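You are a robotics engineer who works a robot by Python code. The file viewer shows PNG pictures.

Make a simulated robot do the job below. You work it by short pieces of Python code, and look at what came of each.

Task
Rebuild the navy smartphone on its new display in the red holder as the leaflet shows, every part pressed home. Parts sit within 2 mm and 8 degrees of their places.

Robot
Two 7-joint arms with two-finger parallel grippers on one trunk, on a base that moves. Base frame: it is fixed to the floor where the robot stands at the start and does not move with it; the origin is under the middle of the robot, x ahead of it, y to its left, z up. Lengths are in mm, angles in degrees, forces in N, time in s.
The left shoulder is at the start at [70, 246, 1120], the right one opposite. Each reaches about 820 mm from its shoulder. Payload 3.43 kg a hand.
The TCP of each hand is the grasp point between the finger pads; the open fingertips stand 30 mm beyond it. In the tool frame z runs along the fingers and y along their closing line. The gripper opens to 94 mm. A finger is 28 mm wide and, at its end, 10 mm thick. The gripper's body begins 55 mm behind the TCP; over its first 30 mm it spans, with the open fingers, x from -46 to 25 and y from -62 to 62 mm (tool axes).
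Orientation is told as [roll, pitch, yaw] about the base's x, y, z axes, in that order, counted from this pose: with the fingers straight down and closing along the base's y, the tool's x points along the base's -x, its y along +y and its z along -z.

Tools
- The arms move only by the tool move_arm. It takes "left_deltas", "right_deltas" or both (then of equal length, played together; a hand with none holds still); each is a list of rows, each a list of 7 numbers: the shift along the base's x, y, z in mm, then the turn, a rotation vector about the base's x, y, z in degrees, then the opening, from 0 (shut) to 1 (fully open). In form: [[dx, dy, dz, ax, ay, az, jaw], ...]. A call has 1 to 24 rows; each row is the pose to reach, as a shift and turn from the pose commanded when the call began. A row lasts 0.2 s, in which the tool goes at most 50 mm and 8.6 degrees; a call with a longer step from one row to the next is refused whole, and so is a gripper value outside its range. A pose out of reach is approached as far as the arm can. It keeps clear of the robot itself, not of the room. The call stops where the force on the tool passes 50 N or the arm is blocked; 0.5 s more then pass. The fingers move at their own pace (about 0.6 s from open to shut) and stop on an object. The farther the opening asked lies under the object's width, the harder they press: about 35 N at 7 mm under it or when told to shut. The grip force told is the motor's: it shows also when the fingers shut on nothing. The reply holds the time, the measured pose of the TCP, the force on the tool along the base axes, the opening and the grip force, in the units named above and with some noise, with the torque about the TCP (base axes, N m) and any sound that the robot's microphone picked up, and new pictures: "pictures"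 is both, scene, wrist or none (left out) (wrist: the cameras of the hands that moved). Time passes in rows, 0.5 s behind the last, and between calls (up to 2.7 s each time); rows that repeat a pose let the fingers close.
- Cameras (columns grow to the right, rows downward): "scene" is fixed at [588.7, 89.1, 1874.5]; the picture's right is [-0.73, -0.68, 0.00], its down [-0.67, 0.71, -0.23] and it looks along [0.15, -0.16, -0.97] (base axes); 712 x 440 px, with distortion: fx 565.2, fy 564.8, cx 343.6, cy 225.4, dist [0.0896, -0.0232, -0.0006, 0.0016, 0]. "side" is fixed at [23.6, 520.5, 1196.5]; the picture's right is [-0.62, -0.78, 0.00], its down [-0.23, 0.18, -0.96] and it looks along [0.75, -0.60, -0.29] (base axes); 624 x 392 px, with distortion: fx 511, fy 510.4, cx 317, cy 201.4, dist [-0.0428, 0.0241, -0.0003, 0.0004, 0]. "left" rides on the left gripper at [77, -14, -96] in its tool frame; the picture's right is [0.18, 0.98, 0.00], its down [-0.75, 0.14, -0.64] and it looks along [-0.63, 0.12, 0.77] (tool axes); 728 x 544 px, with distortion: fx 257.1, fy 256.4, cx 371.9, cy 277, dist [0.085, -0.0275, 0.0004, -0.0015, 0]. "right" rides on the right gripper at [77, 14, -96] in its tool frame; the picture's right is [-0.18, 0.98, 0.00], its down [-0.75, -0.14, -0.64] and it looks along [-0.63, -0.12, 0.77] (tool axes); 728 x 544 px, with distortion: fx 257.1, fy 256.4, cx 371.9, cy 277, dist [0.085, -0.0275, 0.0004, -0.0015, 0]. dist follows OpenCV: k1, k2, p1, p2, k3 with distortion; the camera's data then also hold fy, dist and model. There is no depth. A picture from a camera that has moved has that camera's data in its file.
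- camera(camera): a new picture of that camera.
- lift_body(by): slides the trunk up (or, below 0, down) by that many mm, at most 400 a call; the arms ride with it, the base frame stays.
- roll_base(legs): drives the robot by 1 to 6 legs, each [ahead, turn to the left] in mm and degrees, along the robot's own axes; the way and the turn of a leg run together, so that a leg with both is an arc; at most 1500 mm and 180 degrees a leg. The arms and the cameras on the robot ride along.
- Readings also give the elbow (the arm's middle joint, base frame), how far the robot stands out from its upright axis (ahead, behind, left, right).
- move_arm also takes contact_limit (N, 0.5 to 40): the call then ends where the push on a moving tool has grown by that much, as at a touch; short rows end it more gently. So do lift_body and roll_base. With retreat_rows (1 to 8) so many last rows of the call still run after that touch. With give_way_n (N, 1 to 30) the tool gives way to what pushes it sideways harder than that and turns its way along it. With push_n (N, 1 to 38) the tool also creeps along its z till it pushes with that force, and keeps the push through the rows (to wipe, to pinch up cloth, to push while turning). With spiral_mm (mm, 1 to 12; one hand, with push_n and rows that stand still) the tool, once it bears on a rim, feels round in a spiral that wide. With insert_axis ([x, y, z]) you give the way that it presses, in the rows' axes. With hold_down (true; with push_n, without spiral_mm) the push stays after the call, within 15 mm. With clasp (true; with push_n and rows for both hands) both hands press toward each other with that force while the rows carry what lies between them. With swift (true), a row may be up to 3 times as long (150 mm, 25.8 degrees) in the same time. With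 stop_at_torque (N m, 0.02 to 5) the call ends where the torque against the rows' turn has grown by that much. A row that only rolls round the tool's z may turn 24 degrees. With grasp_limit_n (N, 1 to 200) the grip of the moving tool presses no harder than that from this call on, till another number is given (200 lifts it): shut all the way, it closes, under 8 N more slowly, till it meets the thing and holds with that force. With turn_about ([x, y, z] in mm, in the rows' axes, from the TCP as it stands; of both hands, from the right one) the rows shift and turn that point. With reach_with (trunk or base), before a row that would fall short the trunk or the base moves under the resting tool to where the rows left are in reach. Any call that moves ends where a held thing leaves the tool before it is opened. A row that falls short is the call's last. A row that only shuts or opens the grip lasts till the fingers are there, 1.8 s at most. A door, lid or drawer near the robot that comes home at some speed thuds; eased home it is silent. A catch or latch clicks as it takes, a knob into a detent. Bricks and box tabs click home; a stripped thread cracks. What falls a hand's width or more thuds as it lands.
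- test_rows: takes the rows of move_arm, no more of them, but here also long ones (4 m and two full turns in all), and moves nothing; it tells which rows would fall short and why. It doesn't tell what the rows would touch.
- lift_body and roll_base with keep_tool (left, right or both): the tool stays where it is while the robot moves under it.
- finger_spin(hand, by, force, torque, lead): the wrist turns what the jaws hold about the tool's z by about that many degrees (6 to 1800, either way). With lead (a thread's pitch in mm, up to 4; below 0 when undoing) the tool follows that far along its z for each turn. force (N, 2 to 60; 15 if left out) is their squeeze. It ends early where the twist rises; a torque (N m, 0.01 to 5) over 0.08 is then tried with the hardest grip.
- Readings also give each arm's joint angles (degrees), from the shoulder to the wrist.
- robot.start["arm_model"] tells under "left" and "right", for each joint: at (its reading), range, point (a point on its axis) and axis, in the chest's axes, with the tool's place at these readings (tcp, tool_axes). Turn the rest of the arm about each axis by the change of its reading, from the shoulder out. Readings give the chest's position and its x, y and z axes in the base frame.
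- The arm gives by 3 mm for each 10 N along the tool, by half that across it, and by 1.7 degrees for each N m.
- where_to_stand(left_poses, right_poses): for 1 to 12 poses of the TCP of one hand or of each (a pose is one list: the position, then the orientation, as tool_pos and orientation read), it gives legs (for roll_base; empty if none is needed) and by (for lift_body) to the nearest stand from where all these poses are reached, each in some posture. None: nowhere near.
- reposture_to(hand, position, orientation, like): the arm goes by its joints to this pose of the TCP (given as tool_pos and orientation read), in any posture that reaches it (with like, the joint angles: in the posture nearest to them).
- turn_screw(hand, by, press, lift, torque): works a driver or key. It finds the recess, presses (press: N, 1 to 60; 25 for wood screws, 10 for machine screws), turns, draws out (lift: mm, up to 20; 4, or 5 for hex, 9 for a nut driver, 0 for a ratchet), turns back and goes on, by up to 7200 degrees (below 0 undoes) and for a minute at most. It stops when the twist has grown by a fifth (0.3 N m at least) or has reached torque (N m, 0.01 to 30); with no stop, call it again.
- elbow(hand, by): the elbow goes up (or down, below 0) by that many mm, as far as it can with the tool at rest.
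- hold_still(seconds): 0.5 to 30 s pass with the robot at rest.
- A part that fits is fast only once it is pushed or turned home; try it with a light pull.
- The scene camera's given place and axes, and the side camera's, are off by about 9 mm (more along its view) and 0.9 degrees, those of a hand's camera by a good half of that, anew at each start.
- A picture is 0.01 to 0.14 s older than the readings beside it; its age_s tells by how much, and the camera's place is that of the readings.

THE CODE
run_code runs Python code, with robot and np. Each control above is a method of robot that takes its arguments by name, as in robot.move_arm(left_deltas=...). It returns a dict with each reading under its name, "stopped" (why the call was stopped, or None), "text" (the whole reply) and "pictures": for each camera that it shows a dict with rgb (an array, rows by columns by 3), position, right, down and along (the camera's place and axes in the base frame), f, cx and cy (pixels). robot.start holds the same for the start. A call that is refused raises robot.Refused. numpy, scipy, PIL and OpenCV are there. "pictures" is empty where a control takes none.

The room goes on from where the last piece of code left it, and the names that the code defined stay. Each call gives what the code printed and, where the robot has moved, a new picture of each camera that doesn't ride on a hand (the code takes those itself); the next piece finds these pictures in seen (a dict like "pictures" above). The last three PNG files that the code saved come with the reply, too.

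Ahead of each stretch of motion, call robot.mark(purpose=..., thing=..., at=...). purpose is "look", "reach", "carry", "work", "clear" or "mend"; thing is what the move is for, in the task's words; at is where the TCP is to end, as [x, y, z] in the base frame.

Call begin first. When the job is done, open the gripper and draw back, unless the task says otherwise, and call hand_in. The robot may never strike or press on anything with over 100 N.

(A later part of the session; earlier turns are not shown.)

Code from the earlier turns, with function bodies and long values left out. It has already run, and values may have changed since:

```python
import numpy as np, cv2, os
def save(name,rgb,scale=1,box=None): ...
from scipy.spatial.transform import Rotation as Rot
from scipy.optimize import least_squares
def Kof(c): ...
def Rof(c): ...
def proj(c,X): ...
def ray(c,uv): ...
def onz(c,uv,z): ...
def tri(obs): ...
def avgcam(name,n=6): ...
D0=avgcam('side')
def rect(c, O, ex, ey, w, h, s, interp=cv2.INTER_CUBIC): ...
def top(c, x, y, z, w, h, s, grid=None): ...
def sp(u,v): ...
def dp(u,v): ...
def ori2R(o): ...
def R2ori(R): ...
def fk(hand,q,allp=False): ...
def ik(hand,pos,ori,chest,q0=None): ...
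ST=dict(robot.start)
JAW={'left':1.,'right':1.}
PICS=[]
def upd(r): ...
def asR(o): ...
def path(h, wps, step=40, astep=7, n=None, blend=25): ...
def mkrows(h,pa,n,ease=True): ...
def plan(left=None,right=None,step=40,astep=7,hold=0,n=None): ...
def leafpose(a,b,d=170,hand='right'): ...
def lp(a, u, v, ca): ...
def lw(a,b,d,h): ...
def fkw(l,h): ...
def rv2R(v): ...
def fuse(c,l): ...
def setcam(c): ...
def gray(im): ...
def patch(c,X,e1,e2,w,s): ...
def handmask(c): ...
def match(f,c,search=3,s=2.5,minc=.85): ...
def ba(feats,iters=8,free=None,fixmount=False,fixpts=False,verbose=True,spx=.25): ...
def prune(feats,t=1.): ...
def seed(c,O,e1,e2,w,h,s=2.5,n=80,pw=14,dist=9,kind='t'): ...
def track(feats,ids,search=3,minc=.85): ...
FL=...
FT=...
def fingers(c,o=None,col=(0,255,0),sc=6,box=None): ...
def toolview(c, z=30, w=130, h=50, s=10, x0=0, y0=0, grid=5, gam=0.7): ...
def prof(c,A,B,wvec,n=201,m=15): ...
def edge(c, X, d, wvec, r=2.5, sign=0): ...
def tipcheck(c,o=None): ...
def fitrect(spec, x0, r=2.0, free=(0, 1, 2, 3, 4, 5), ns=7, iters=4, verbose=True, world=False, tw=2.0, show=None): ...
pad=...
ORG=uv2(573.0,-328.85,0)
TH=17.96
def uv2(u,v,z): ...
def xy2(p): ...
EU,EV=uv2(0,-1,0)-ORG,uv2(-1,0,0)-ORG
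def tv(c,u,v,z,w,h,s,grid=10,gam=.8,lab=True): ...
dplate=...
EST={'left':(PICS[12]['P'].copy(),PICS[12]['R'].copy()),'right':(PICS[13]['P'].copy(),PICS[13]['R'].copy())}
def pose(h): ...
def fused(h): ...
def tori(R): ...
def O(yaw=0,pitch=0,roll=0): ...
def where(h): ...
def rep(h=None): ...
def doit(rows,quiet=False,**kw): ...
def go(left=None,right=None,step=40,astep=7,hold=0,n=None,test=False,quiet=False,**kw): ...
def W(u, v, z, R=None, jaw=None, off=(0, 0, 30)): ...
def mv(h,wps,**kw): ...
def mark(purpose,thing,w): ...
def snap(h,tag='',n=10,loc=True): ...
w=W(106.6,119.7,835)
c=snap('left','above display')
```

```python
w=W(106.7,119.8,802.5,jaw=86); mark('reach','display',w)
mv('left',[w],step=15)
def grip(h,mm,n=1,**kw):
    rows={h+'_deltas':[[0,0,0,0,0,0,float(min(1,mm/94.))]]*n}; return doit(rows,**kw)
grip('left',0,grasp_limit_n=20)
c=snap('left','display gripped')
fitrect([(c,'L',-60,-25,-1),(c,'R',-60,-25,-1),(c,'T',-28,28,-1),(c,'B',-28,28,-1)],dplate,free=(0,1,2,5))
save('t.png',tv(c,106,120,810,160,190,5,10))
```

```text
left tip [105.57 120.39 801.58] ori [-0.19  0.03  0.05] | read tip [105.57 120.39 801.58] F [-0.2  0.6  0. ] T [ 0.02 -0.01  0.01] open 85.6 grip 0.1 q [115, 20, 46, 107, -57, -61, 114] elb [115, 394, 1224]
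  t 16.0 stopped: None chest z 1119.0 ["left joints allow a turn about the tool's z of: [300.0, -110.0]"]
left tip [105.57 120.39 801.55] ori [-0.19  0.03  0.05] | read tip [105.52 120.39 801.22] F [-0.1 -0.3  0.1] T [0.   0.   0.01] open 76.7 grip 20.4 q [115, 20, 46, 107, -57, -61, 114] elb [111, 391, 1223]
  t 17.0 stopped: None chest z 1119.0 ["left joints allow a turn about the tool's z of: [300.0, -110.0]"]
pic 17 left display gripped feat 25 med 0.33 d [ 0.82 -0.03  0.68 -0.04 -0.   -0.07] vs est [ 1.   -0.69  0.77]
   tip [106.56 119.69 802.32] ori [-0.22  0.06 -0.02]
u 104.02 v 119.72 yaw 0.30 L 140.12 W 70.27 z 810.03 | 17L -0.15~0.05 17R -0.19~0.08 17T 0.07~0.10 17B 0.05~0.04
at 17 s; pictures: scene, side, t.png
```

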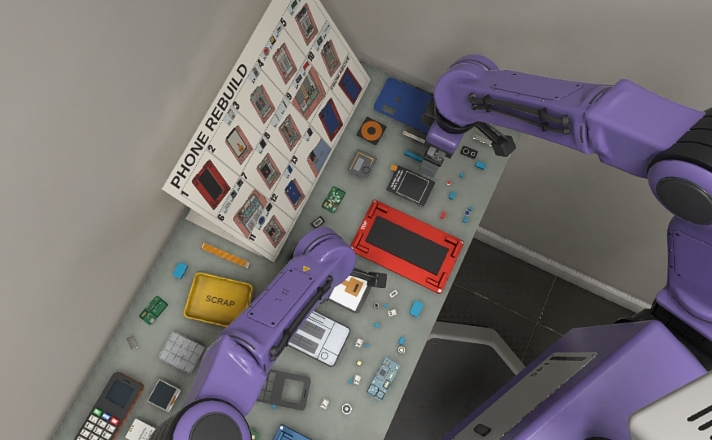

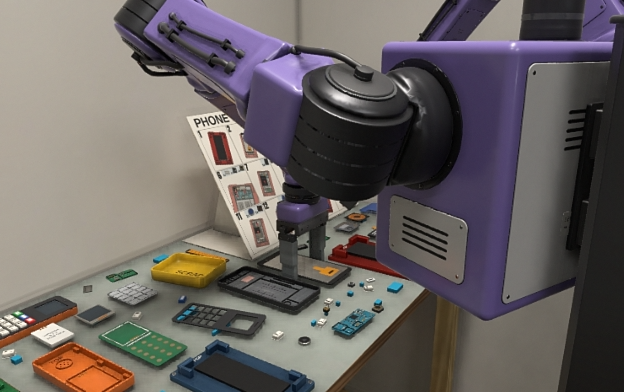

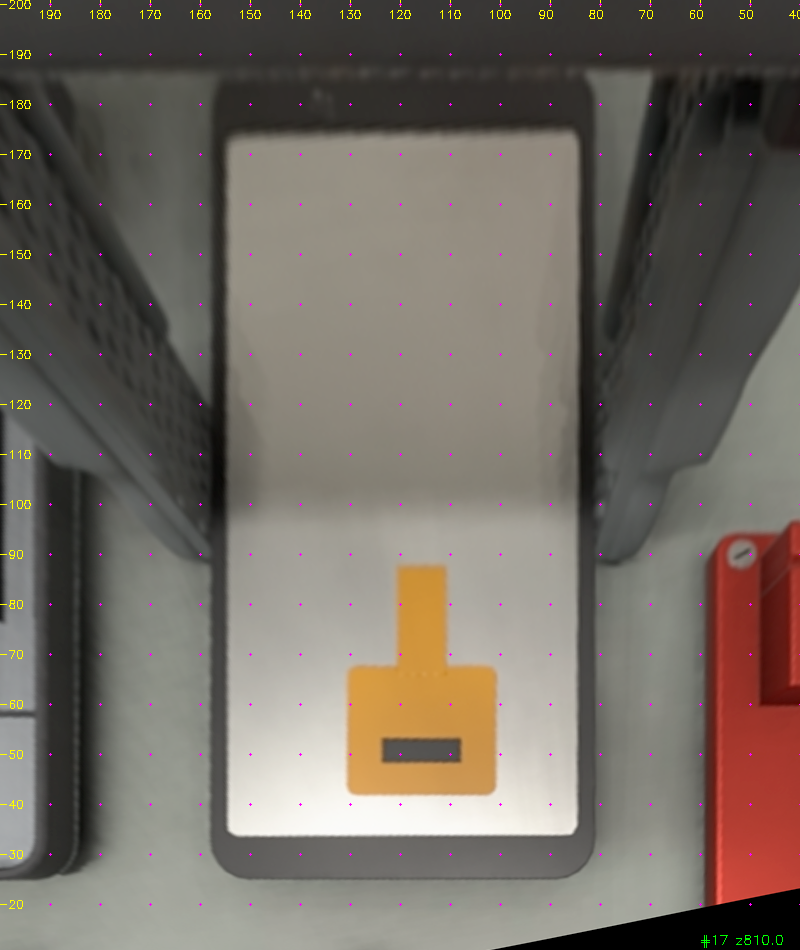

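```python
def doit(rows,quiet=False,**kw):
    r=upd(robot.move_arm(**rows,**kw))
    for k,v in rows.items():
        h=k[:-7]; JAW[h]=v[-1][6]; p,R=EST[h]; d=np.array(v[-1]); pp,Rp=p+d[:3],rv2R(d[3:6])@R; pf,Rf=fused(h)
        if r['stopped'] or 'push_n' in kw or np.linalg.norm(pp-pf)>2.8: g=1.
        else: s=.05+.0015*np.linalg.norm(d[:3])+.005*np.linalg.norm(d[3:6]); g=s*s/(s*s+.6**2)
        gr=max(g,.3)
        EST[h]=(pp+g*(pf-pp),Rot.from_matrix([Rp,Rf]).mean([1.001-gr,gr]).as_matrix())
        if not quiet: rep(h)
    return r
def kill(u,v,hu,hv):
    for f in FT:
        a,b,_=xy2(f['X'])
        if abs(a-u)<hu and abs(b-v)<hv: f['dead']=True
def addfeat(c,u,v,z,w,h,n=30,pw=14,dist=9,ids=None,search=4):
    new=seed(c,uv2(u,v,z),EU,EV,w,h,n=n,pw=pw,dist=dist)
    ids=[p['id'] for p in PICS if not p['tag'].startswith('leaf')] if ids is None else ids
    track(new,ids,search=search,minc=.88); new=[f for f in new if len(f['obs'])>=2]
    if not new: return new
    ba(new,free=[],fixmount=True,verbose=False) if False else None
    for f in new: f['X']=tri([(PICS[k],uv) for k,uv in f['obs'].items()])[0]
    new=[f for f in new if 795<f['X'][2]<835]
    track(new,ids,search=1.5,minc=.9); new=[f for f in new if len(f['obs'])>=2]
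    for f in new:
        f['X'],e=tri([(PICS[k],uv) for k,uv in f['obs'].items()]); f['X0']=f['X'].copy(); f['err']={k:np.linalg.norm(x) for k,x in zip(f['obs'],e)}
    prune(new,.8); new=[f for f in new if len(f['obs'])>=2]; FT.extend(new); return new
kill(106,120,88,44)
ws=[W(106.6,119.7,826),W(90,100,836),W(10,10,836),W(0,0,824)]
mv('left',ws,test=True)
mark('carry','display',W(0,0,810.6))
mv('left',ws,step=32)
c=snap('left','display over holder'); b=snap('right','display over holder')
save('t.png',np.hstack([tv(c,0,0,831.5,130,210,5,10),tv(b,0,0,831.5,130,210,5,10)]))
```

```text
{'left_deltas': 7} every row is in reach
left tip [ -0.07  -0.01 823.82] ori [ 0.01 -0.11 -0.01] | read tip [ -0.46  -0.08 823.04] F [-1.4 -0.6 -0.6] T [0.   0.   0.05] open 76.7 grip 20.7 q [114, -4, 56, 95, -47, -65, 127] elb [64, 274, 1223]
  t 19.1 stopped: None chest z 1119.3 ["left joints allow a turn about the tool's z of: [320.0, -60.0]"]
pic 18 left display over holder feat 16 med 0.11 d [ 0.58  0.31  0.91  0.01 -0.01 -0.06] vs est [ 0.02 -0.02  0.14]
   tip [  0.09   0.02 823.96] ori [ 0.1  -0.38 -0.07]
pic 19 right display over holder feat 32 med 0.09 d [ 0.46 -0.35  0.5   0.01  0.03  0.01] vs est [-0.55 -0.46 -0.7 ]
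   tip [  24.08 -162.06  919.33] ori [-0.03 -0.08 -1.11]
at 19 s; pictures: scene, side, t.png
```

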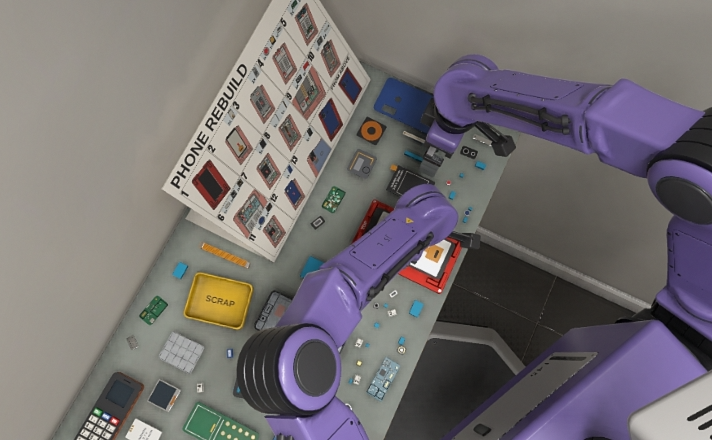

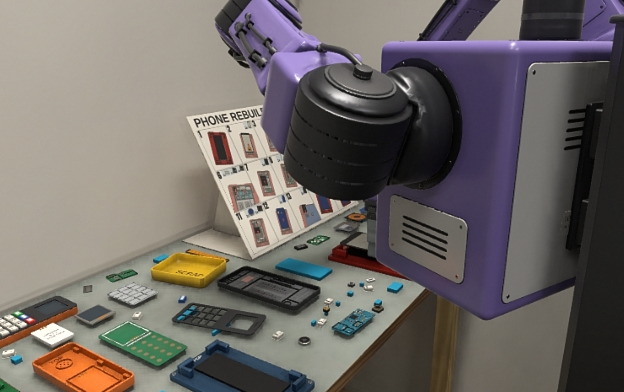

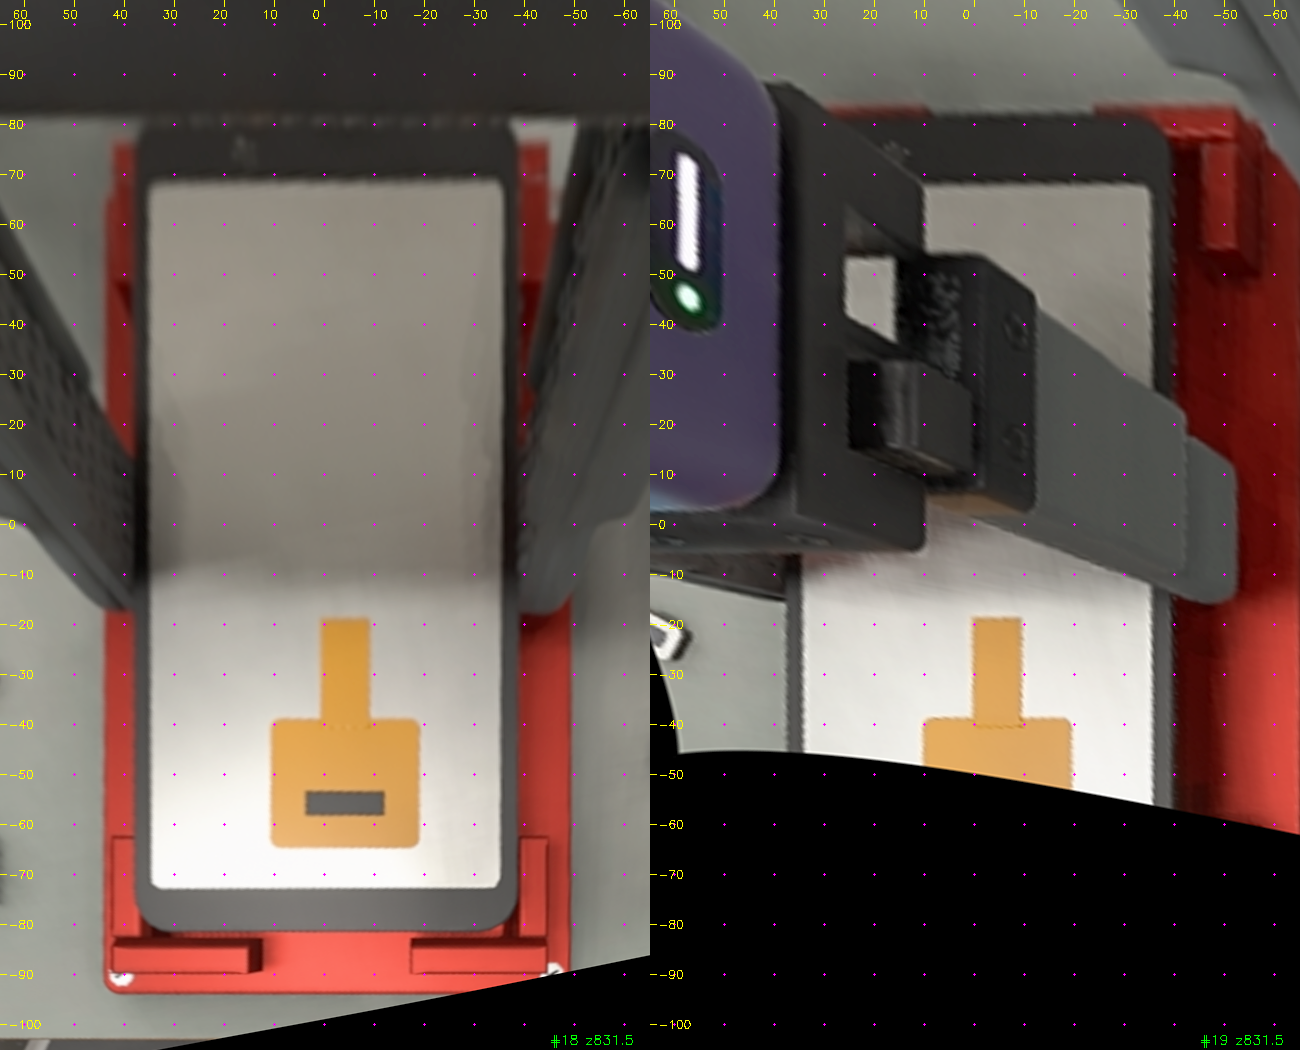

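```python
c=PICS[18]
d=fitrect([(18,'L',-60,-25,-1),(18,'R',-60,-25,-1),(18,'L',35,60,-1),(18,'R',35,60,-1),(18,'T',-28,28,-1),(18,'B',-28,28,-1),(19,'T',-28,5,-1),(19,'R',40,60,-1),(19,'R',-45,-25,-1)],[-2.5,-.3,0,70.06,35.1,831.6],free=(0,1,2,5))
fitrect([(18,'L',-55,-35,1),(18,'R',-55,-35,1),(18,'B',-25,25,1),(17,'T',48,50,1),(12,'T',-12,12,1),(13,'T',-10,10,1),(13,'L',-30,50,1),(12,'R',30,55,1)],[0,0,0,94.5,54,808.3],r=1.5,free=(0,1,2,3,4))
save('t.png',np.vstack([tv(18,-75,0,z,130,45,10,5) for z in(822,808.3)]))
```

```text
u -2.47 v -0.46 yaw 0.11 L 140.12 W 70.20 z 832.16 | 18L 0.03~0.10 18R -0.34~0.34 18T 0.09~0.06 18B 0.17~0.02 19T 0.05~0.05 19R 0.17~0.05
u -0.21 v 0.12 yaw -0.08 L 191.25 W 111.22 z 808.30 | 18L 0.01~0.05 18R -0.07~0.03 18B -0.00~0.02 17T -0.17~0.03 12T 0.06~0.04 13T 0.16~0.15 13L 0.02~0.06 12R 0.07~0.03
at 19 s; pictures: t.png
```

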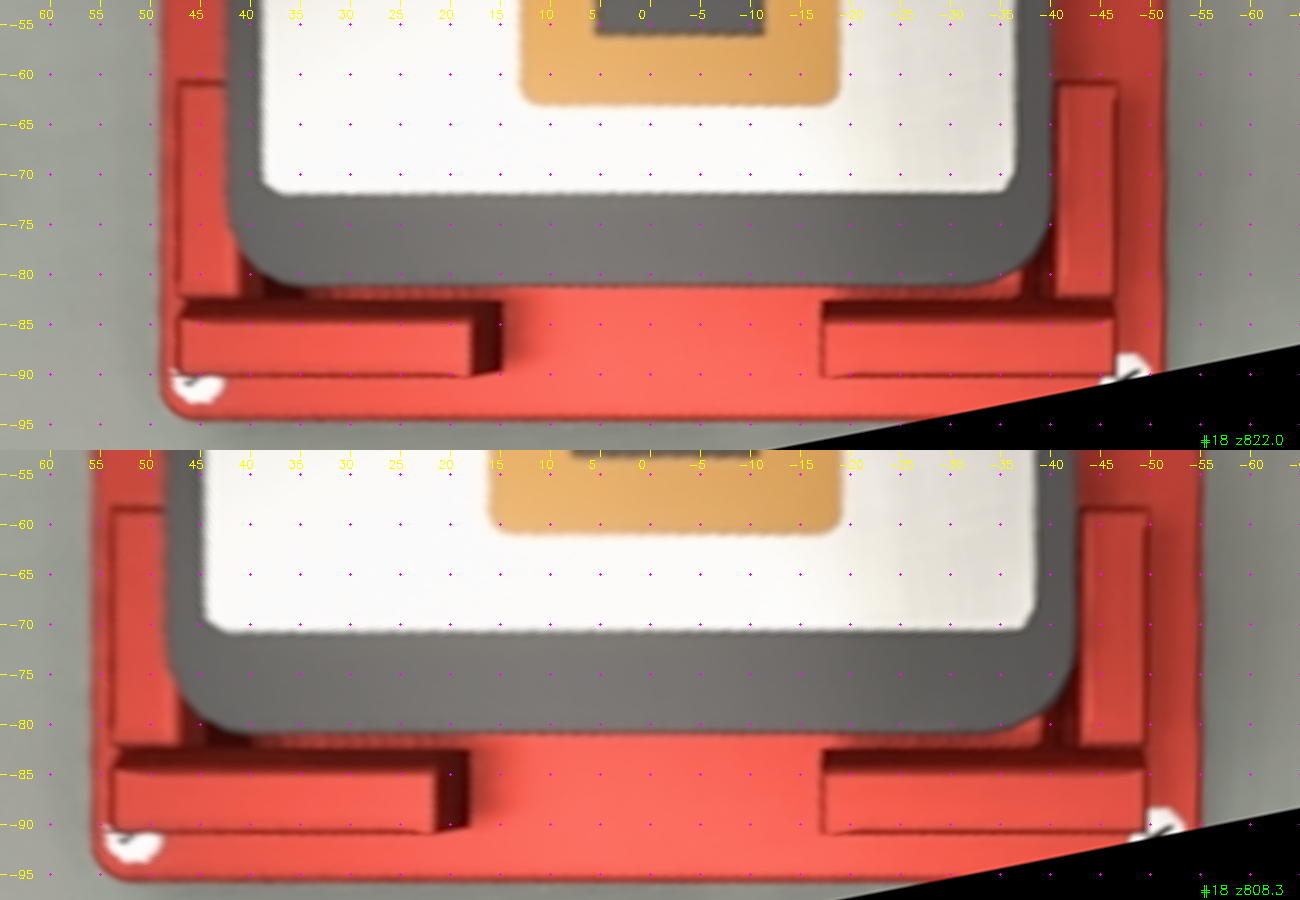

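```python
def rel(h,du=0,dv=0,dz=0,dyaw=0,jaw=None,about=(0,0,30)):
    p,R=pose(h); t=p+R@np.array(about,float); R2=rv2R([0,0,dyaw])@R
    return (t+uv2(du,dv,dz)-ORG-R2@np.array(about,float),R2,None if jaw is None else min(1,jaw/94.))
ws=[rel('left',-.4,.5,-3,-.1),rel('left',-.4,.5,-14.7,-.1)]
mark('carry','display',ws[-1])
mv('left',ws,step=2.5,contact_limit=6,hold=1)
c=snap('left','display down')
d=fitrect([(c,'L',-60,-25,-1),(c,'R',-60,-25,-1),(c,'L',35,60,-1),(c,'R',35,60,-1),(c,'T',-28,28,-1),(c,'B',-28,28,-1)],[-2.8,0,0,70.06,35.1,818.3],free=(0,1,2,5))
save('t.png',tv(c,0,0,818,130,210,5,10))
```

```text
left tip [ -0.34   0.5  809.26] ori [ 0.08 -0.33 -0.12] | read tip [ -0.7    0.32 809.1 ] F [ 0.9 -0.2  0.2] T [ 0.04  0.1  -0.05] open 76.7 grip 20.2 q [113, -5, 55, 95, -48, -63, 127] elb [67, 268, 1216]
  t 21.0 stopped: None chest z 1119.3 ["left joints allow a turn about the tool's z of: [320.0, -60.0]"]
pic 20 left display down feat 15 med 0.12 d [ 0.43  0.37  0.46  0.07 -0.01 -0.02] vs est [-0.15 -0.02  0.51]
   tip [ -0.51   0.5  809.76] ori [ 0.12 -0.28 -0.  ]
u -3.17 v 0.18 yaw 0.07 L 140.12 W 70.20 z 817.97 | 20L -0.12~0.15 20R -0.18~0.25 20T 0.05~0.08 20B 0.03~0.04
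at 21 s; pictures: scene, side, t.png
```

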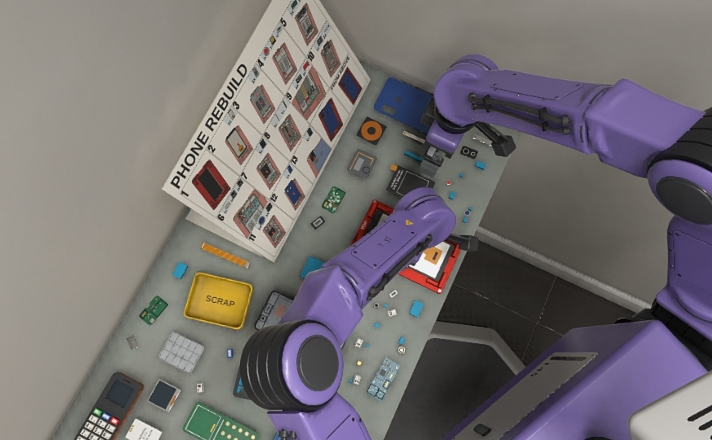

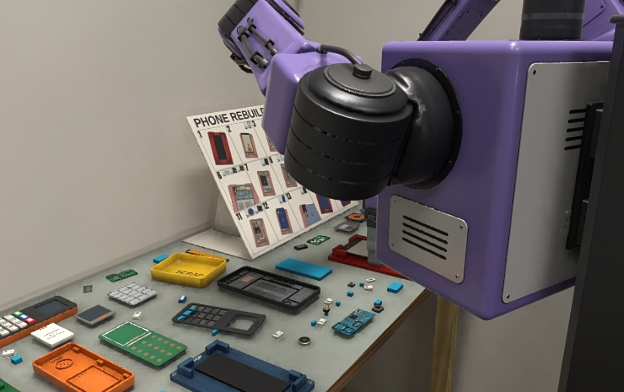

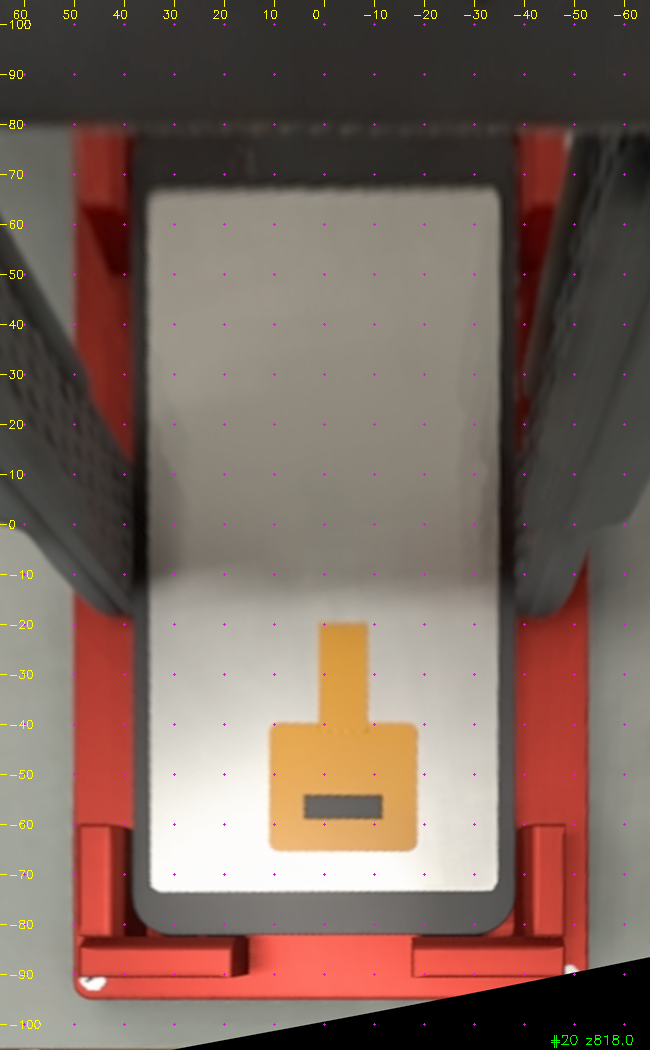

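```python
w=rel('left',.2,0,-3); mark('work','display',w)
mv('left',[w],step=1.2,hold=2)
c=snap('left','display pressed')
d=fitrect([(c,'L',-60,-25,-1),(c,'R',-60,-25,-1),(c,'L',35,60,-1),(c,'R',35,60,-1),(c,'T',-28,28,-1),(c,'B',-28,28,-1)],[-2.8,0,0,70.06,35.1,818.3],free=(0,1,2,5))
```

```text
left tip [ -0.36   0.53 806.78] ori [ 0.16 -0.19  0.02] | read tip [ -0.98   1.44 809.01] F [0.6 0.3 8.5] T [ 0.16  0.23 -0.05] open 76.7 grip 20.3 q [113, -5, 55, 94, -48, -63, 127] elb [67, 270, 1217]
  t 22.5 stopped: None chest z 1120.8 ["left joints allow a turn about the tool's z of: [320.0, -60.0]"]
pic 21 left display pressed feat 18 med 0.13 d [ 0.41 -0.51  0.22  0.03 -0.02 -0.06] vs est [-0.21  0.04  2.32]
   tip [ -0.67   0.63 809.1 ] ori [ 0.28 -0.    0.01]
u -3.26 v 0.39 yaw -0.01 L 140.12 W 70.20 z 816.98 | 21L -0.04~0.11 21R -0.04~0.15 21T 0.01~0.06 21B -0.00~0.07
at 23 s; pictures: scene, side
```

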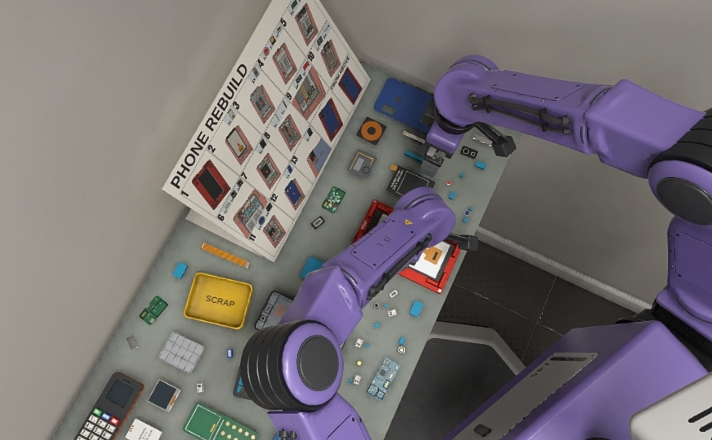

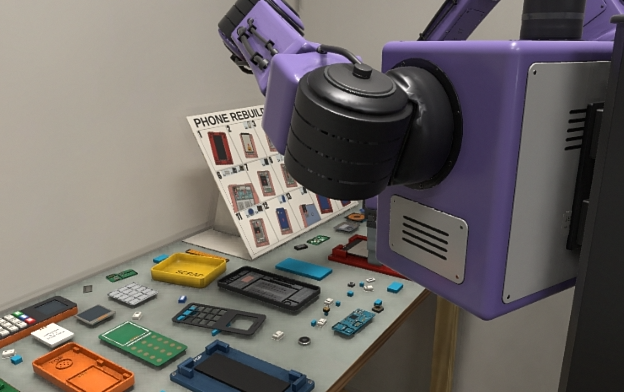

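```python
w=rel('left',0,0,-2); mark('work','display',w)
mv('left',[w],step=1.2,hold=2)
print(ST['text'])
mv('left',[rel('left',0,0,5.6)],step=2.5,hold=2)
c=snap('left','display pull')
d=fitrect([(c,'L',-60,-25,-1),(c,'R',-60,-25,-1),(c,'L',35,60,-1),(c,'R',35,60,-1),(c,'T',-28,28,-1),(c,'B',-28,28,-1)],[-2.8,0,0,70.06,35.1,818.3],free=(0,1,2,5))
```

```text
left tip [ -0.65   0.63 807.12] ori [ 0.28 -0.03  0.02] | read tip [ -0.76   1.68 808.89] F [ 1.1  0.3 10. ] T [0.18 0.17 0.  ] open 76.7 grip 20.8 q [113, -5, 54, 94, -48, -63, 127] elb [67, 270, 1217]
  t 23.8 stopped: None chest z 1120.7 ["left joints allow a turn about the tool's z of: [320.0, -60.0]"]
time_s: 23.8
left_tool_pos: [643.3, -146.0, 838.5]
left_orientation: [0.3, -0.1, 18.0]
left_contact_force: [1.0, 0.6, 10.0]
left_mean force: [0.03, 0.55, 10.49]
left_ft_torque: [0.12, 0.22, 0.0]
left_opening: 76.7
left_grip_force: 20.8
left_joint angles: [112.8, -5.1, 54.5, 94.2, -47.6, -63.4, 126.6]
left_elbow: [624.8, 131.1, 1217.4]
right_tool_pos: [716.0, -293.0, 950.0]
right_orientation: [-0.1, -0.1, 16.8]
right_contact_force: [-1.1, -0.9, -0.1]
right_mean force: [0.03, 0.0, 0.37]
right_ft_torque: [0.02, -0.01, 0.0]
right_opening: 94.3
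right_grip_force: 0.1
right_joint angles: [150.9, -3.2, 3.8, 106.6, 14.9, -51.3, -7.4]
right_elbow: [462.8, -275.2, 1360.0]
left joints allow a turn about the tool's z of: [320.0, -60.0]
trunk travel left (down, up): [-700.0, 140.0]
robot x, y, heading: [258.5, -19.3, -7.9]
stands out: [541.0, 272.0, 309.0, 309.0]
chest position: [258.5, -16.3, 1120.7]
chest axes: [[0.9905, -0.1375, 0.0006], [0.1375, 0.9905, -0.0002], [-0.0006, 0.0003, 1.0]]
left tip [ -0.76  -0.07 809.29] ori [ 0.09 -0.36 -0.01] | read tip [ -0.76  -0.07 809.29] F [-0.2  1.  -0.4] T [-0.02  0.03 -0.04] open 76.7 grip 20.3 q [113, -5, 54, 95, -48, -63, 127] elb [65, 268, 1218]
  t 25.1 stopped: None chest z 1120.0 ["left joints allow a turn about the tool's z of: [320.0, -60.0]"]
pic 22 left display pull feat 16 med 0.10 d [ 0.06  0.36  0.59  0.02 -0.01  0.01] vs est [0.09 0.37 0.59]
   tip [ -0.65   0.31 809.88] ori [ 0.1  -0.4   0.02]
u -3.32 v -0.01 yaw 0.09 L 140.12 W 70.20 z 818.08 | 22L -0.11~0.15 22R -0.17~0.25 22T 0.07~0.11 22B 0.02~0.05
at 25 s; pictures: scene, side
```

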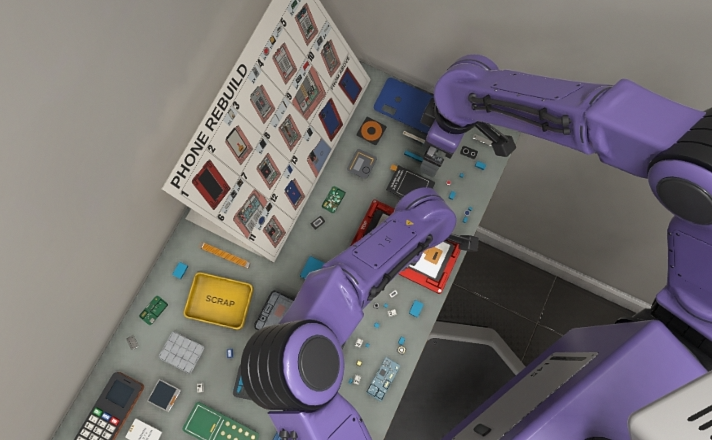

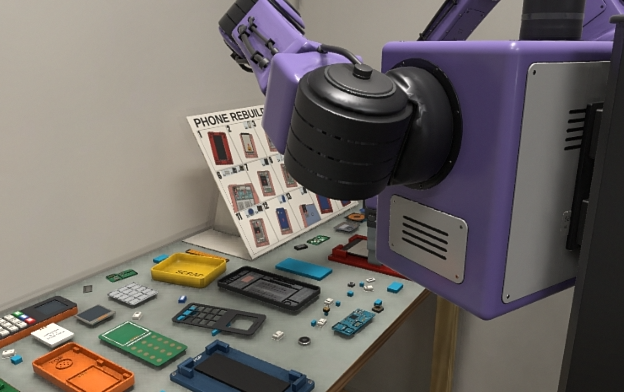

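```python
w=rel('left',.3,-.2,-.9); mark('clear','display',W(0,0,835))
p0,_=pose('left'); r1=(w[0]-p0).tolist()+[0,0,0,0]; r2=(w[0]-p0).tolist()+[0,0,0,88/94]
doit({'left_deltas':[r1,r2,r2]},quiet=True)
ws=[W(-.3,0,832,jaw=90),W(20,40,846,jaw=94),W(100,210,850),W(106.3,225,842)]
mark('reach','frame',W(106.3,225,807))
mv('left',ws)
c=snap('left','above frame'); b=snap('right','display placed')
d=fitrect([(b,'L',-35,60,-1),(b,'R',-35,60,-1),(b,'T',-28,28,-1)],[-2.8,0,0,70.06,35.1,817.3],free=(0,1,2,5))
save('t.png',np.hstack([tv(c,106,225,809.3,130,200,5.5,10),tv(b,0,0,817,130,200,5.5,10)]))
```

```text
left tip [105.99 224.59 841.75] ori [-0.07  0.05 -0.05] | read tip [105.39 223.8  841.25] F [-0.7 -1.  -0.3] T [0.02 0.02 0.02] open 91.5 grip 0.0 q [129, 41, 38, 126, -60, -64, 111] elb [96, 506, 1248]
  t 28.4 stopped: None chest z 1119.4 ["left joints allow a turn about the tool's z of: [300.0, -140.0]"]
pic 23 left above frame feat 32 med 0.17 d [ 0.52  0.16  0.19 -0.02 -0.02  0.07] vs est [-0.33 -0.55 -0.02]
   tip [105.62 223.96 841.72] ori [-0.23  0.15 -0.04]
pic 24 right display placed feat 32 med 0.08 d [0.07 0.13 0.54 0.02 0.02 0.03] vs est [-0.26  0.13  0.22]
   tip [  23.82 -161.91  919.55] ori [ 0.02 -0.08 -1.13]
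u -3.07 v 0.52 yaw 0.01 L 140.12 W 70.20 z 816.17 | 24L 0.01~0.04 24R -0.04~0.08 24T -0.00~0.12
at 28 s; pictures: scene, side, t.png
```

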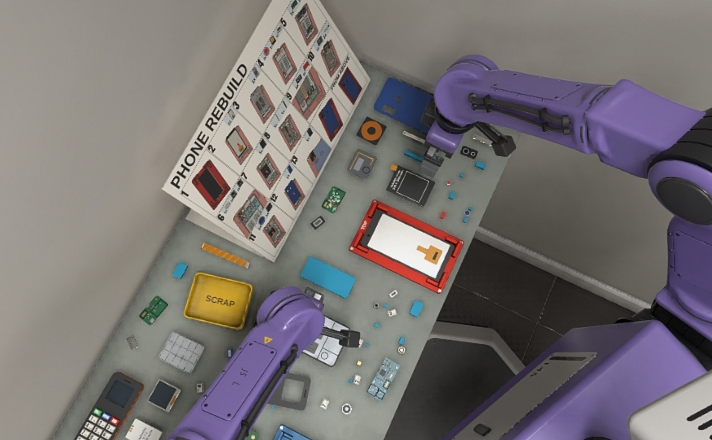

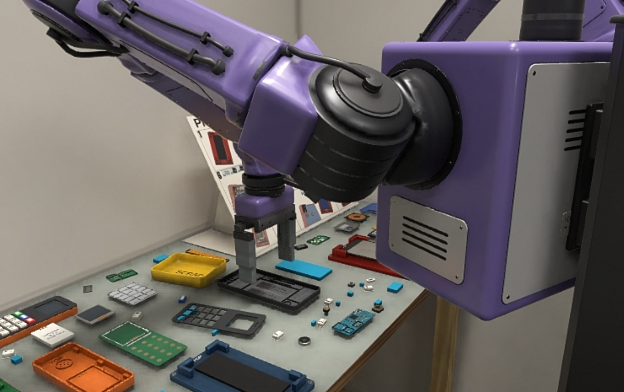

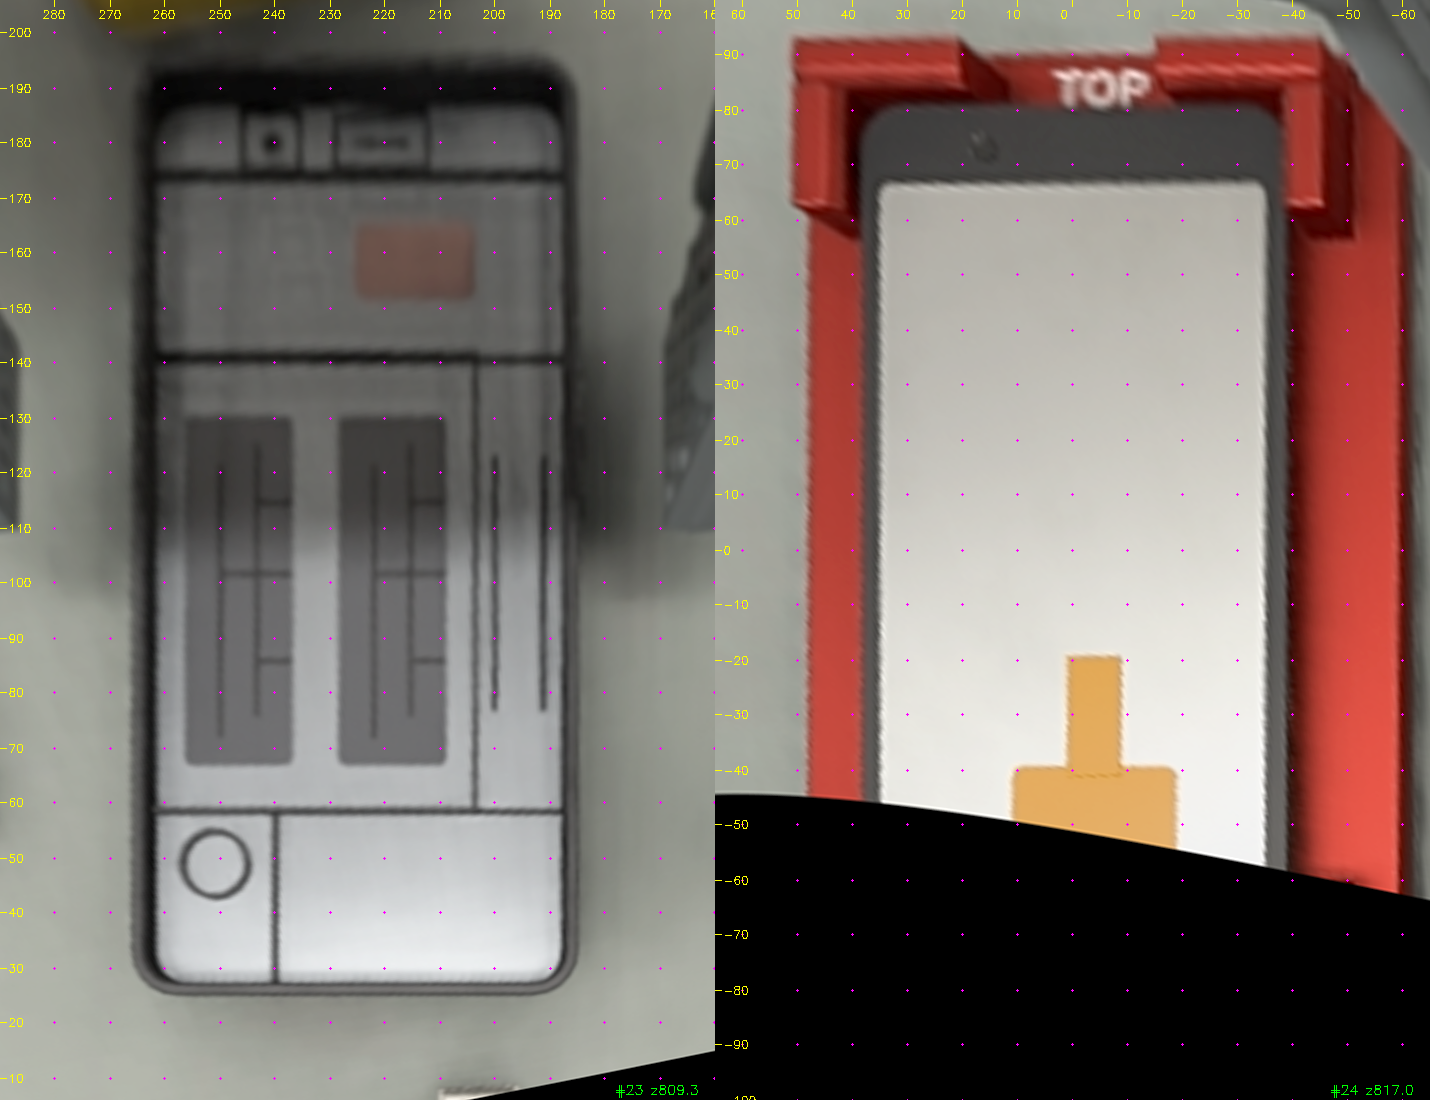

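```python
for c in PICS:
    if c['hand'] in('left','right'): c['sig']=np.r_[[.6]*3,[.08]*3]
n1=addfeat(PICS[23],106,225,809.5,90,180,n=25,pw=12,ids=[0,1,12,14,16,17,23])
n2=addfeat(PICS[18],-40,110,805,120,110,n=25,pw=14)+addfeat(PICS[20],-40,-110,805,120,110,n=25,pw=14)+addfeat(PICS[24],20,-170,806,220,160,n=40,pw=14)+addfeat(PICS[23],60,330,805,130,160,n=25,pw=14)
print(len(n1),len(n2)); ba(FL+FT); prune(FT,.6); ba(FL+FT,verbose=2)
print(np.array([xy2(f['X']) for f in n1]))
fr=fitrect([(23,'L',-70,70,1),(23,'R',-70,-10,1),(23,'R',45,70,1),(23,'B',-25,25,1),(23,'T',-25,25,1),(16,'L',-70,10,1),(16,'B',-25,25,1),(12,'L',-65,20,1),(0,'T',-25,25,1)],[106.3,225,0,81.7,38.5,816],r=2)
save('t.png',np.hstack([tv(23,106,225,fr[5],100,180,6,10),tv(16,106,225,fr[5],100,180,6,10)]))
```

```text
15 48
pts 347 obs 1754 median px 0.07 mount L [ 6.26 -2.2  -4.56 -0.03 -0.23  0.12] R [ 5.99 -8.16 -8.82  0.17 -0.17  0.46]
pts 346 obs 1750 median px 0.07 mount L [ 6.26 -2.2  -4.56 -0.03 -0.23  0.12] R [ 5.98 -8.16 -8.82  0.17 -0.17  0.46]
0 left start 154 0.13 [-0.28 -0.51 -0.03 -0.03  0.04 -0.  ]
1 right start 52 0.07 [-0.48 -0.23  0.05  0.02  0.05 -0.05]
2 left predrive 80 0.07 [-0.31  0.12  0.17 -0.04 -0.    0.01]
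3 right predrive 158 0.07 [-0.09 -0.46 -0.1  -0.03  0.04 -0.04]
4 left leaf0 46 0.04 [-0.04 -0.21 -0.05 -0.02  0.01 -0.01]
5 right leaf0 47 0.04 [ 0.19  0.21 -0.04 -0.01 -0.01 -0.02]
6 left leaf1 37 0.08 [ 0.13  0.19 -0.49  0.02  0.02  0.02]
7 right leaf1 47 0.05 [ 0.25 -0.01  0.03  0.   -0.01  0.06]
8 left leaf2 74 0.05 [-0.22  0.12 -0.09  0.01 -0.05  0.  ]
9 right leaf2 74 0.05 [-0.07  0.33  0.01  0.06  0.05 -0.03]
10 left leaf3 68 0.05 [ 0.25 -0.04  0.04 -0.04 -0.03 -0.02]
11 right leaf3 68 0.06 [ 0.12 -0.43  0.22  0.01 -0.1  -0.01]
12 left hov1 135 0.07 [-0.26  0.   -0.45  0.02  0.   -0.03]
13 right hov1 66 0.04 [-0.18  0.75 -0.29 -0.   -0.06  0.06]
14 scene start 243 0.10 [ 2.86 -5.56 -9.91  0.    0.34  0.94]
15 side start 50 0.08 [ 6.45  0.31 -0.61  0.26 -0.03 -0.67]
16 left above display 43 0.07 [-0.27  0.55 -0.3   0.01  0.03  0.  ]
17 left display gripped 26 0.11 [ 0.5  -0.15  0.26 -0.03 -0.02 -0.05]
18 left display over holder 34 0.05 [ 0.36  0.02  0.64  0.02  0.01 -0.01]
19 right display over holder 43 0.07 [ 0.28 -0.3   0.23 -0.    0.03  0.01]
20 left display down 34 0.04 [ 0.14  0.31  0.07  0.06 -0.01 -0.02]
21 left display pressed 34 0.05 [ 0.14 -0.66 -0.15  0.02 -0.01 -0.04]
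22 left display pull 35 0.05 [-0.34  0.41  0.26 -0.02  0.01 -0.  ]
23 left above frame 59 0.07 [ 0.2   0.02 -0.11 -0.   -0.    0.09]
24 right display placed 43 0.04 [-0.1   0.19  0.26  0.01  0.01  0.04]
[[ 27.36 240.93 810.24]
 [ 54.74 237.75 810.38]
 [ 53.9  190.77 814.69]
 [ 55.27 258.1  809.95]
 [ 61.2  201.45 810.09]
 [ 45.27 247.77 810.04]
 [ 30.26 191.8  813.19]
 [ 30.13 258.23 809.82]
 [ 69.16 211.78 810.13]
 [ 46.1  257.4  809.79]
 [ 69.34 225.41 809.43]
 [ 69.76 239.99 809.24]
 [ 69.47 253.47 809.37]
 [135.07 191.09 813.64]
 [ 85.94 239.93 809.25]]
u 105.34 v 224.51 yaw 0.07 L 162.20 W 77.44 z 817.00 | 23L 0.04~0.23 23R 0.02~0.09 23B 0.03~0.02 23T 0.08~0.32 16L 0.05~0.09 16B -0.03~0.03 12L -0.07~0.07 0T -0.06~0.16
at 28 s; pictures: t.png
```

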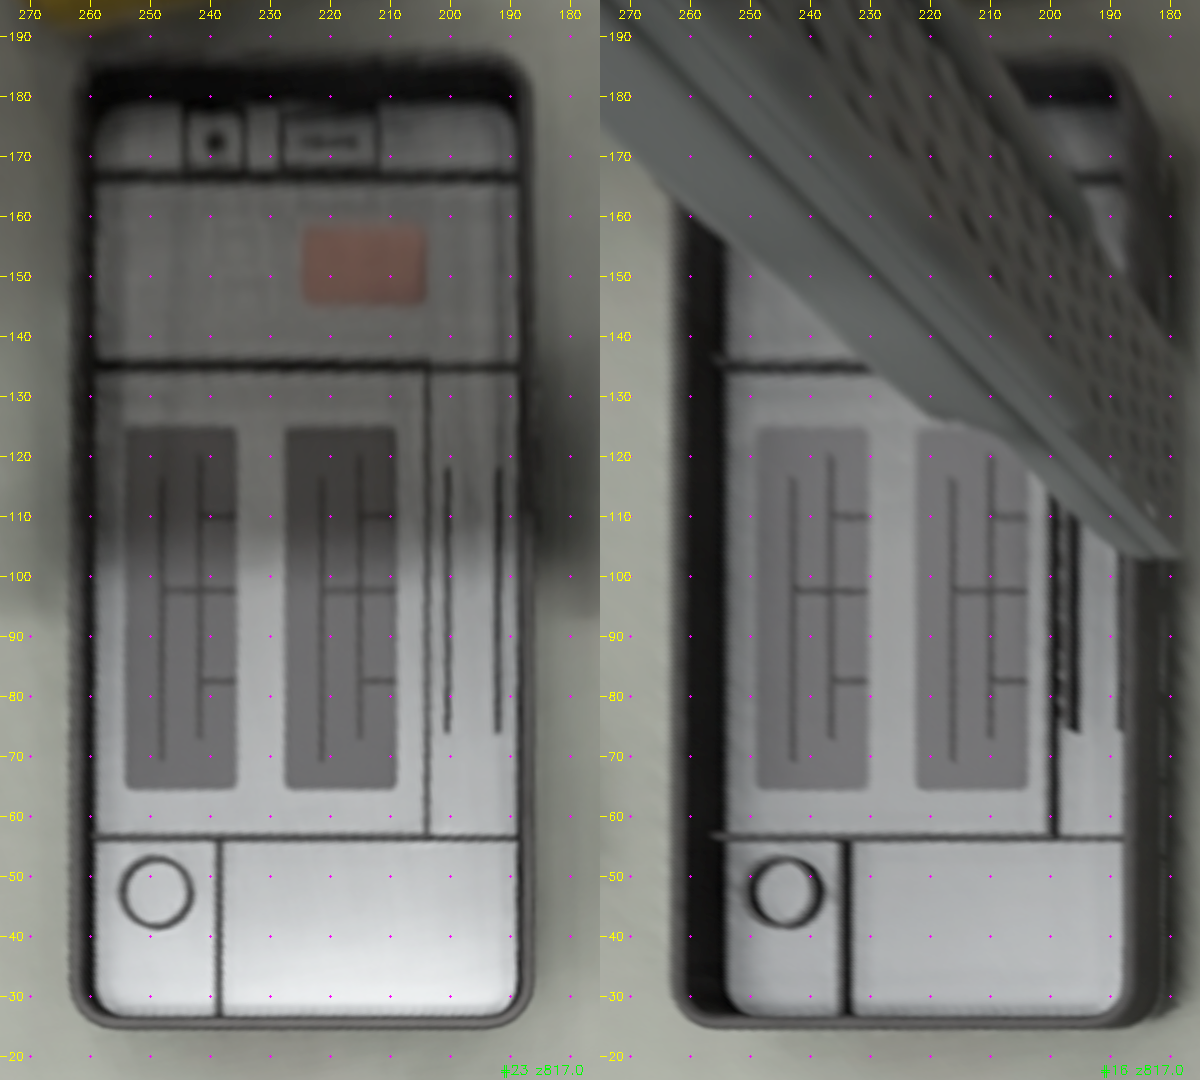

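```python
def sync(h):
    c=[p for p in PICS if p['hand']==h][-1]; EST[h]=(c['P'].copy(),c['R'].copy())
sync('left'); sync('right')
w=W(105.9,224.5,807.3,jaw=86); mark('reach','frame',w)
mv('left',[w],step=15)
grip('left',0,grasp_limit_n=32)
c=snap('left','frame gripped')
fr1=fitrect([(c,'L',-70,-30,1),(c,'R',-70,-30,1),(c,'B',-25,25,1)],[106,224.5,0,81.6,38.6,816.7],r=1.5,free=(0,1,2))
kill(106,225,88,44); kill(0,0,82,38)
ws=[rel('left',0,0,18),W(95,195,840),W(12,20,840),W(-.3,0.2,829)]
mark('carry','frame',W(0,0,818))
mv('left',ws,step=36)
c=snap('left','frame over holder'); b=snap('right','frame over holder')
zt=xy2(c['P']+c['R']@[0,0,30])[2]+9.5
fr2=fitrect([(c,'L',-70,-30,0),(c,'R',-70,-30,0),(c,'B',-25,25,0),(b,'T',-25,5,0)],[0,0,0,81.6,38.6,zt],r=1.5,free=(0,1,2))
fitrect([(c,'L',-55,-35,1),(c,'R',-55,-35,1),(c,'B',-25,25,1),(17,'T',48,50,1),(12,'T',-12,12,1),(13,'T',-10,10,1),(13,'L',-30,50,1),(12,'R',30,55,1),(18,'L',-55,-35,1),(18,'R',-55,-35,1)],[0,0,0,95.5,55.5,808.2],r=1.5,free=(0,1,2,3,4))
save('t.png',np.hstack([tv(c,0,0,zt,130,210,5,10),tv(b,0,0,zt,130,210,5,10)]))
```

```text
left tip [105.93 224.51 807.33] ori [-0.03  0.05 -0.01] | read tip [107.63 225.35 808.41] F [-0.   0.2 -0.5] T [0.   0.01 0.05] open 86.8 grip 0.1 q [124, 39, 37, 124, -66, -60, 112] elb [105, 492, 1233]
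  t 29.6 stopped: None chest z 1119.9 ["left joints allow a turn about the tool's z of: [290.0, -140.0]"]
left tip [105.95 224.54 807.34] ori [0.01 0.03 0.01] | read tip [107.89 225.34 807.95] F [-0.   0.3  0.5] T [-0.01  0.03  0.05] open 77.3 grip 34.5 q [124, 38, 37, 124, -66, -60, 112] elb [106, 491, 1233]
  t 30.6 stopped: None chest z 1119.9 ["left joints allow a turn about the tool's z of: [290.0, -140.0]"]
pic 25 left frame gripped feat 47 med 0.15 d [-0.55 -0.41 -0.67 -0.05 -0.03 -0.08] vs est [ 1.19  0.23 -0.22]
   tip [107.17 224.78 807.12] ori [ 0.05 -0.04 -0.02]
u 105.89 v 224.62 yaw -0.04 L 163.20 W 77.20 z 816.70 | 25L 0.35~0.03 25R 0.35~0.04 25B -0.01~0.02
left tip [ -0.41   0.35 829.08] ori [ 0.01 -0.01  0.01] | read tip [ -0.64   0.65 829.24] F [ 0.2 -0.6 -0.6] T [0.02 0.02 0.02] open 77.3 grip 35.0 q [115, -3, 57, 96, -46, -66, 127] elb [68, 277, 1224]
  t 33.1 stopped: None chest z 1119.9 ["left joints allow a turn about the tool's z of: [330.0, -60.0]"]
pic 26 left frame over holder feat 38 med 0.10 d [-0.    0.45  0.03  0.01  0.01  0.  ] vs est [-0.37  0.75  0.14]
   tip [ -0.79   1.13 829.22] ori [ 0.06 -0.    0.04]
pic 27 right frame over holder feat 45 med 0.05 d [ 0.12 -0.12 -0.07 -0.02  0.01  0.01] vs est [0.03 0.06 0.04]
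   tip [  23.7  -161.77  919.32] ori [-0.03 -0.08 -1.12]
u -0.61 v -1.11 yaw -1.99 L 163.20 W 77.20 z 838.72 | 26L -0.06~0.10 26R -0.23~0.40 26B -0.37~0.63 27T -0.20~0.28
u -0.68 v 0.12 yaw 0.02 L 191.41 W 111.52 z 808.20 | 26L -0.03~0.04 26R -0.02~0.05 26B -0.01~0.01 17T -0.07~0.03 12T 0.01~0.05 13T 0.17~0.16 13L 0.10~0.09 12R 0.04~0.03 18L -0.04~0.06 18R -0.03~0.03
at 33 s; pictures: scene, side, t.png
```

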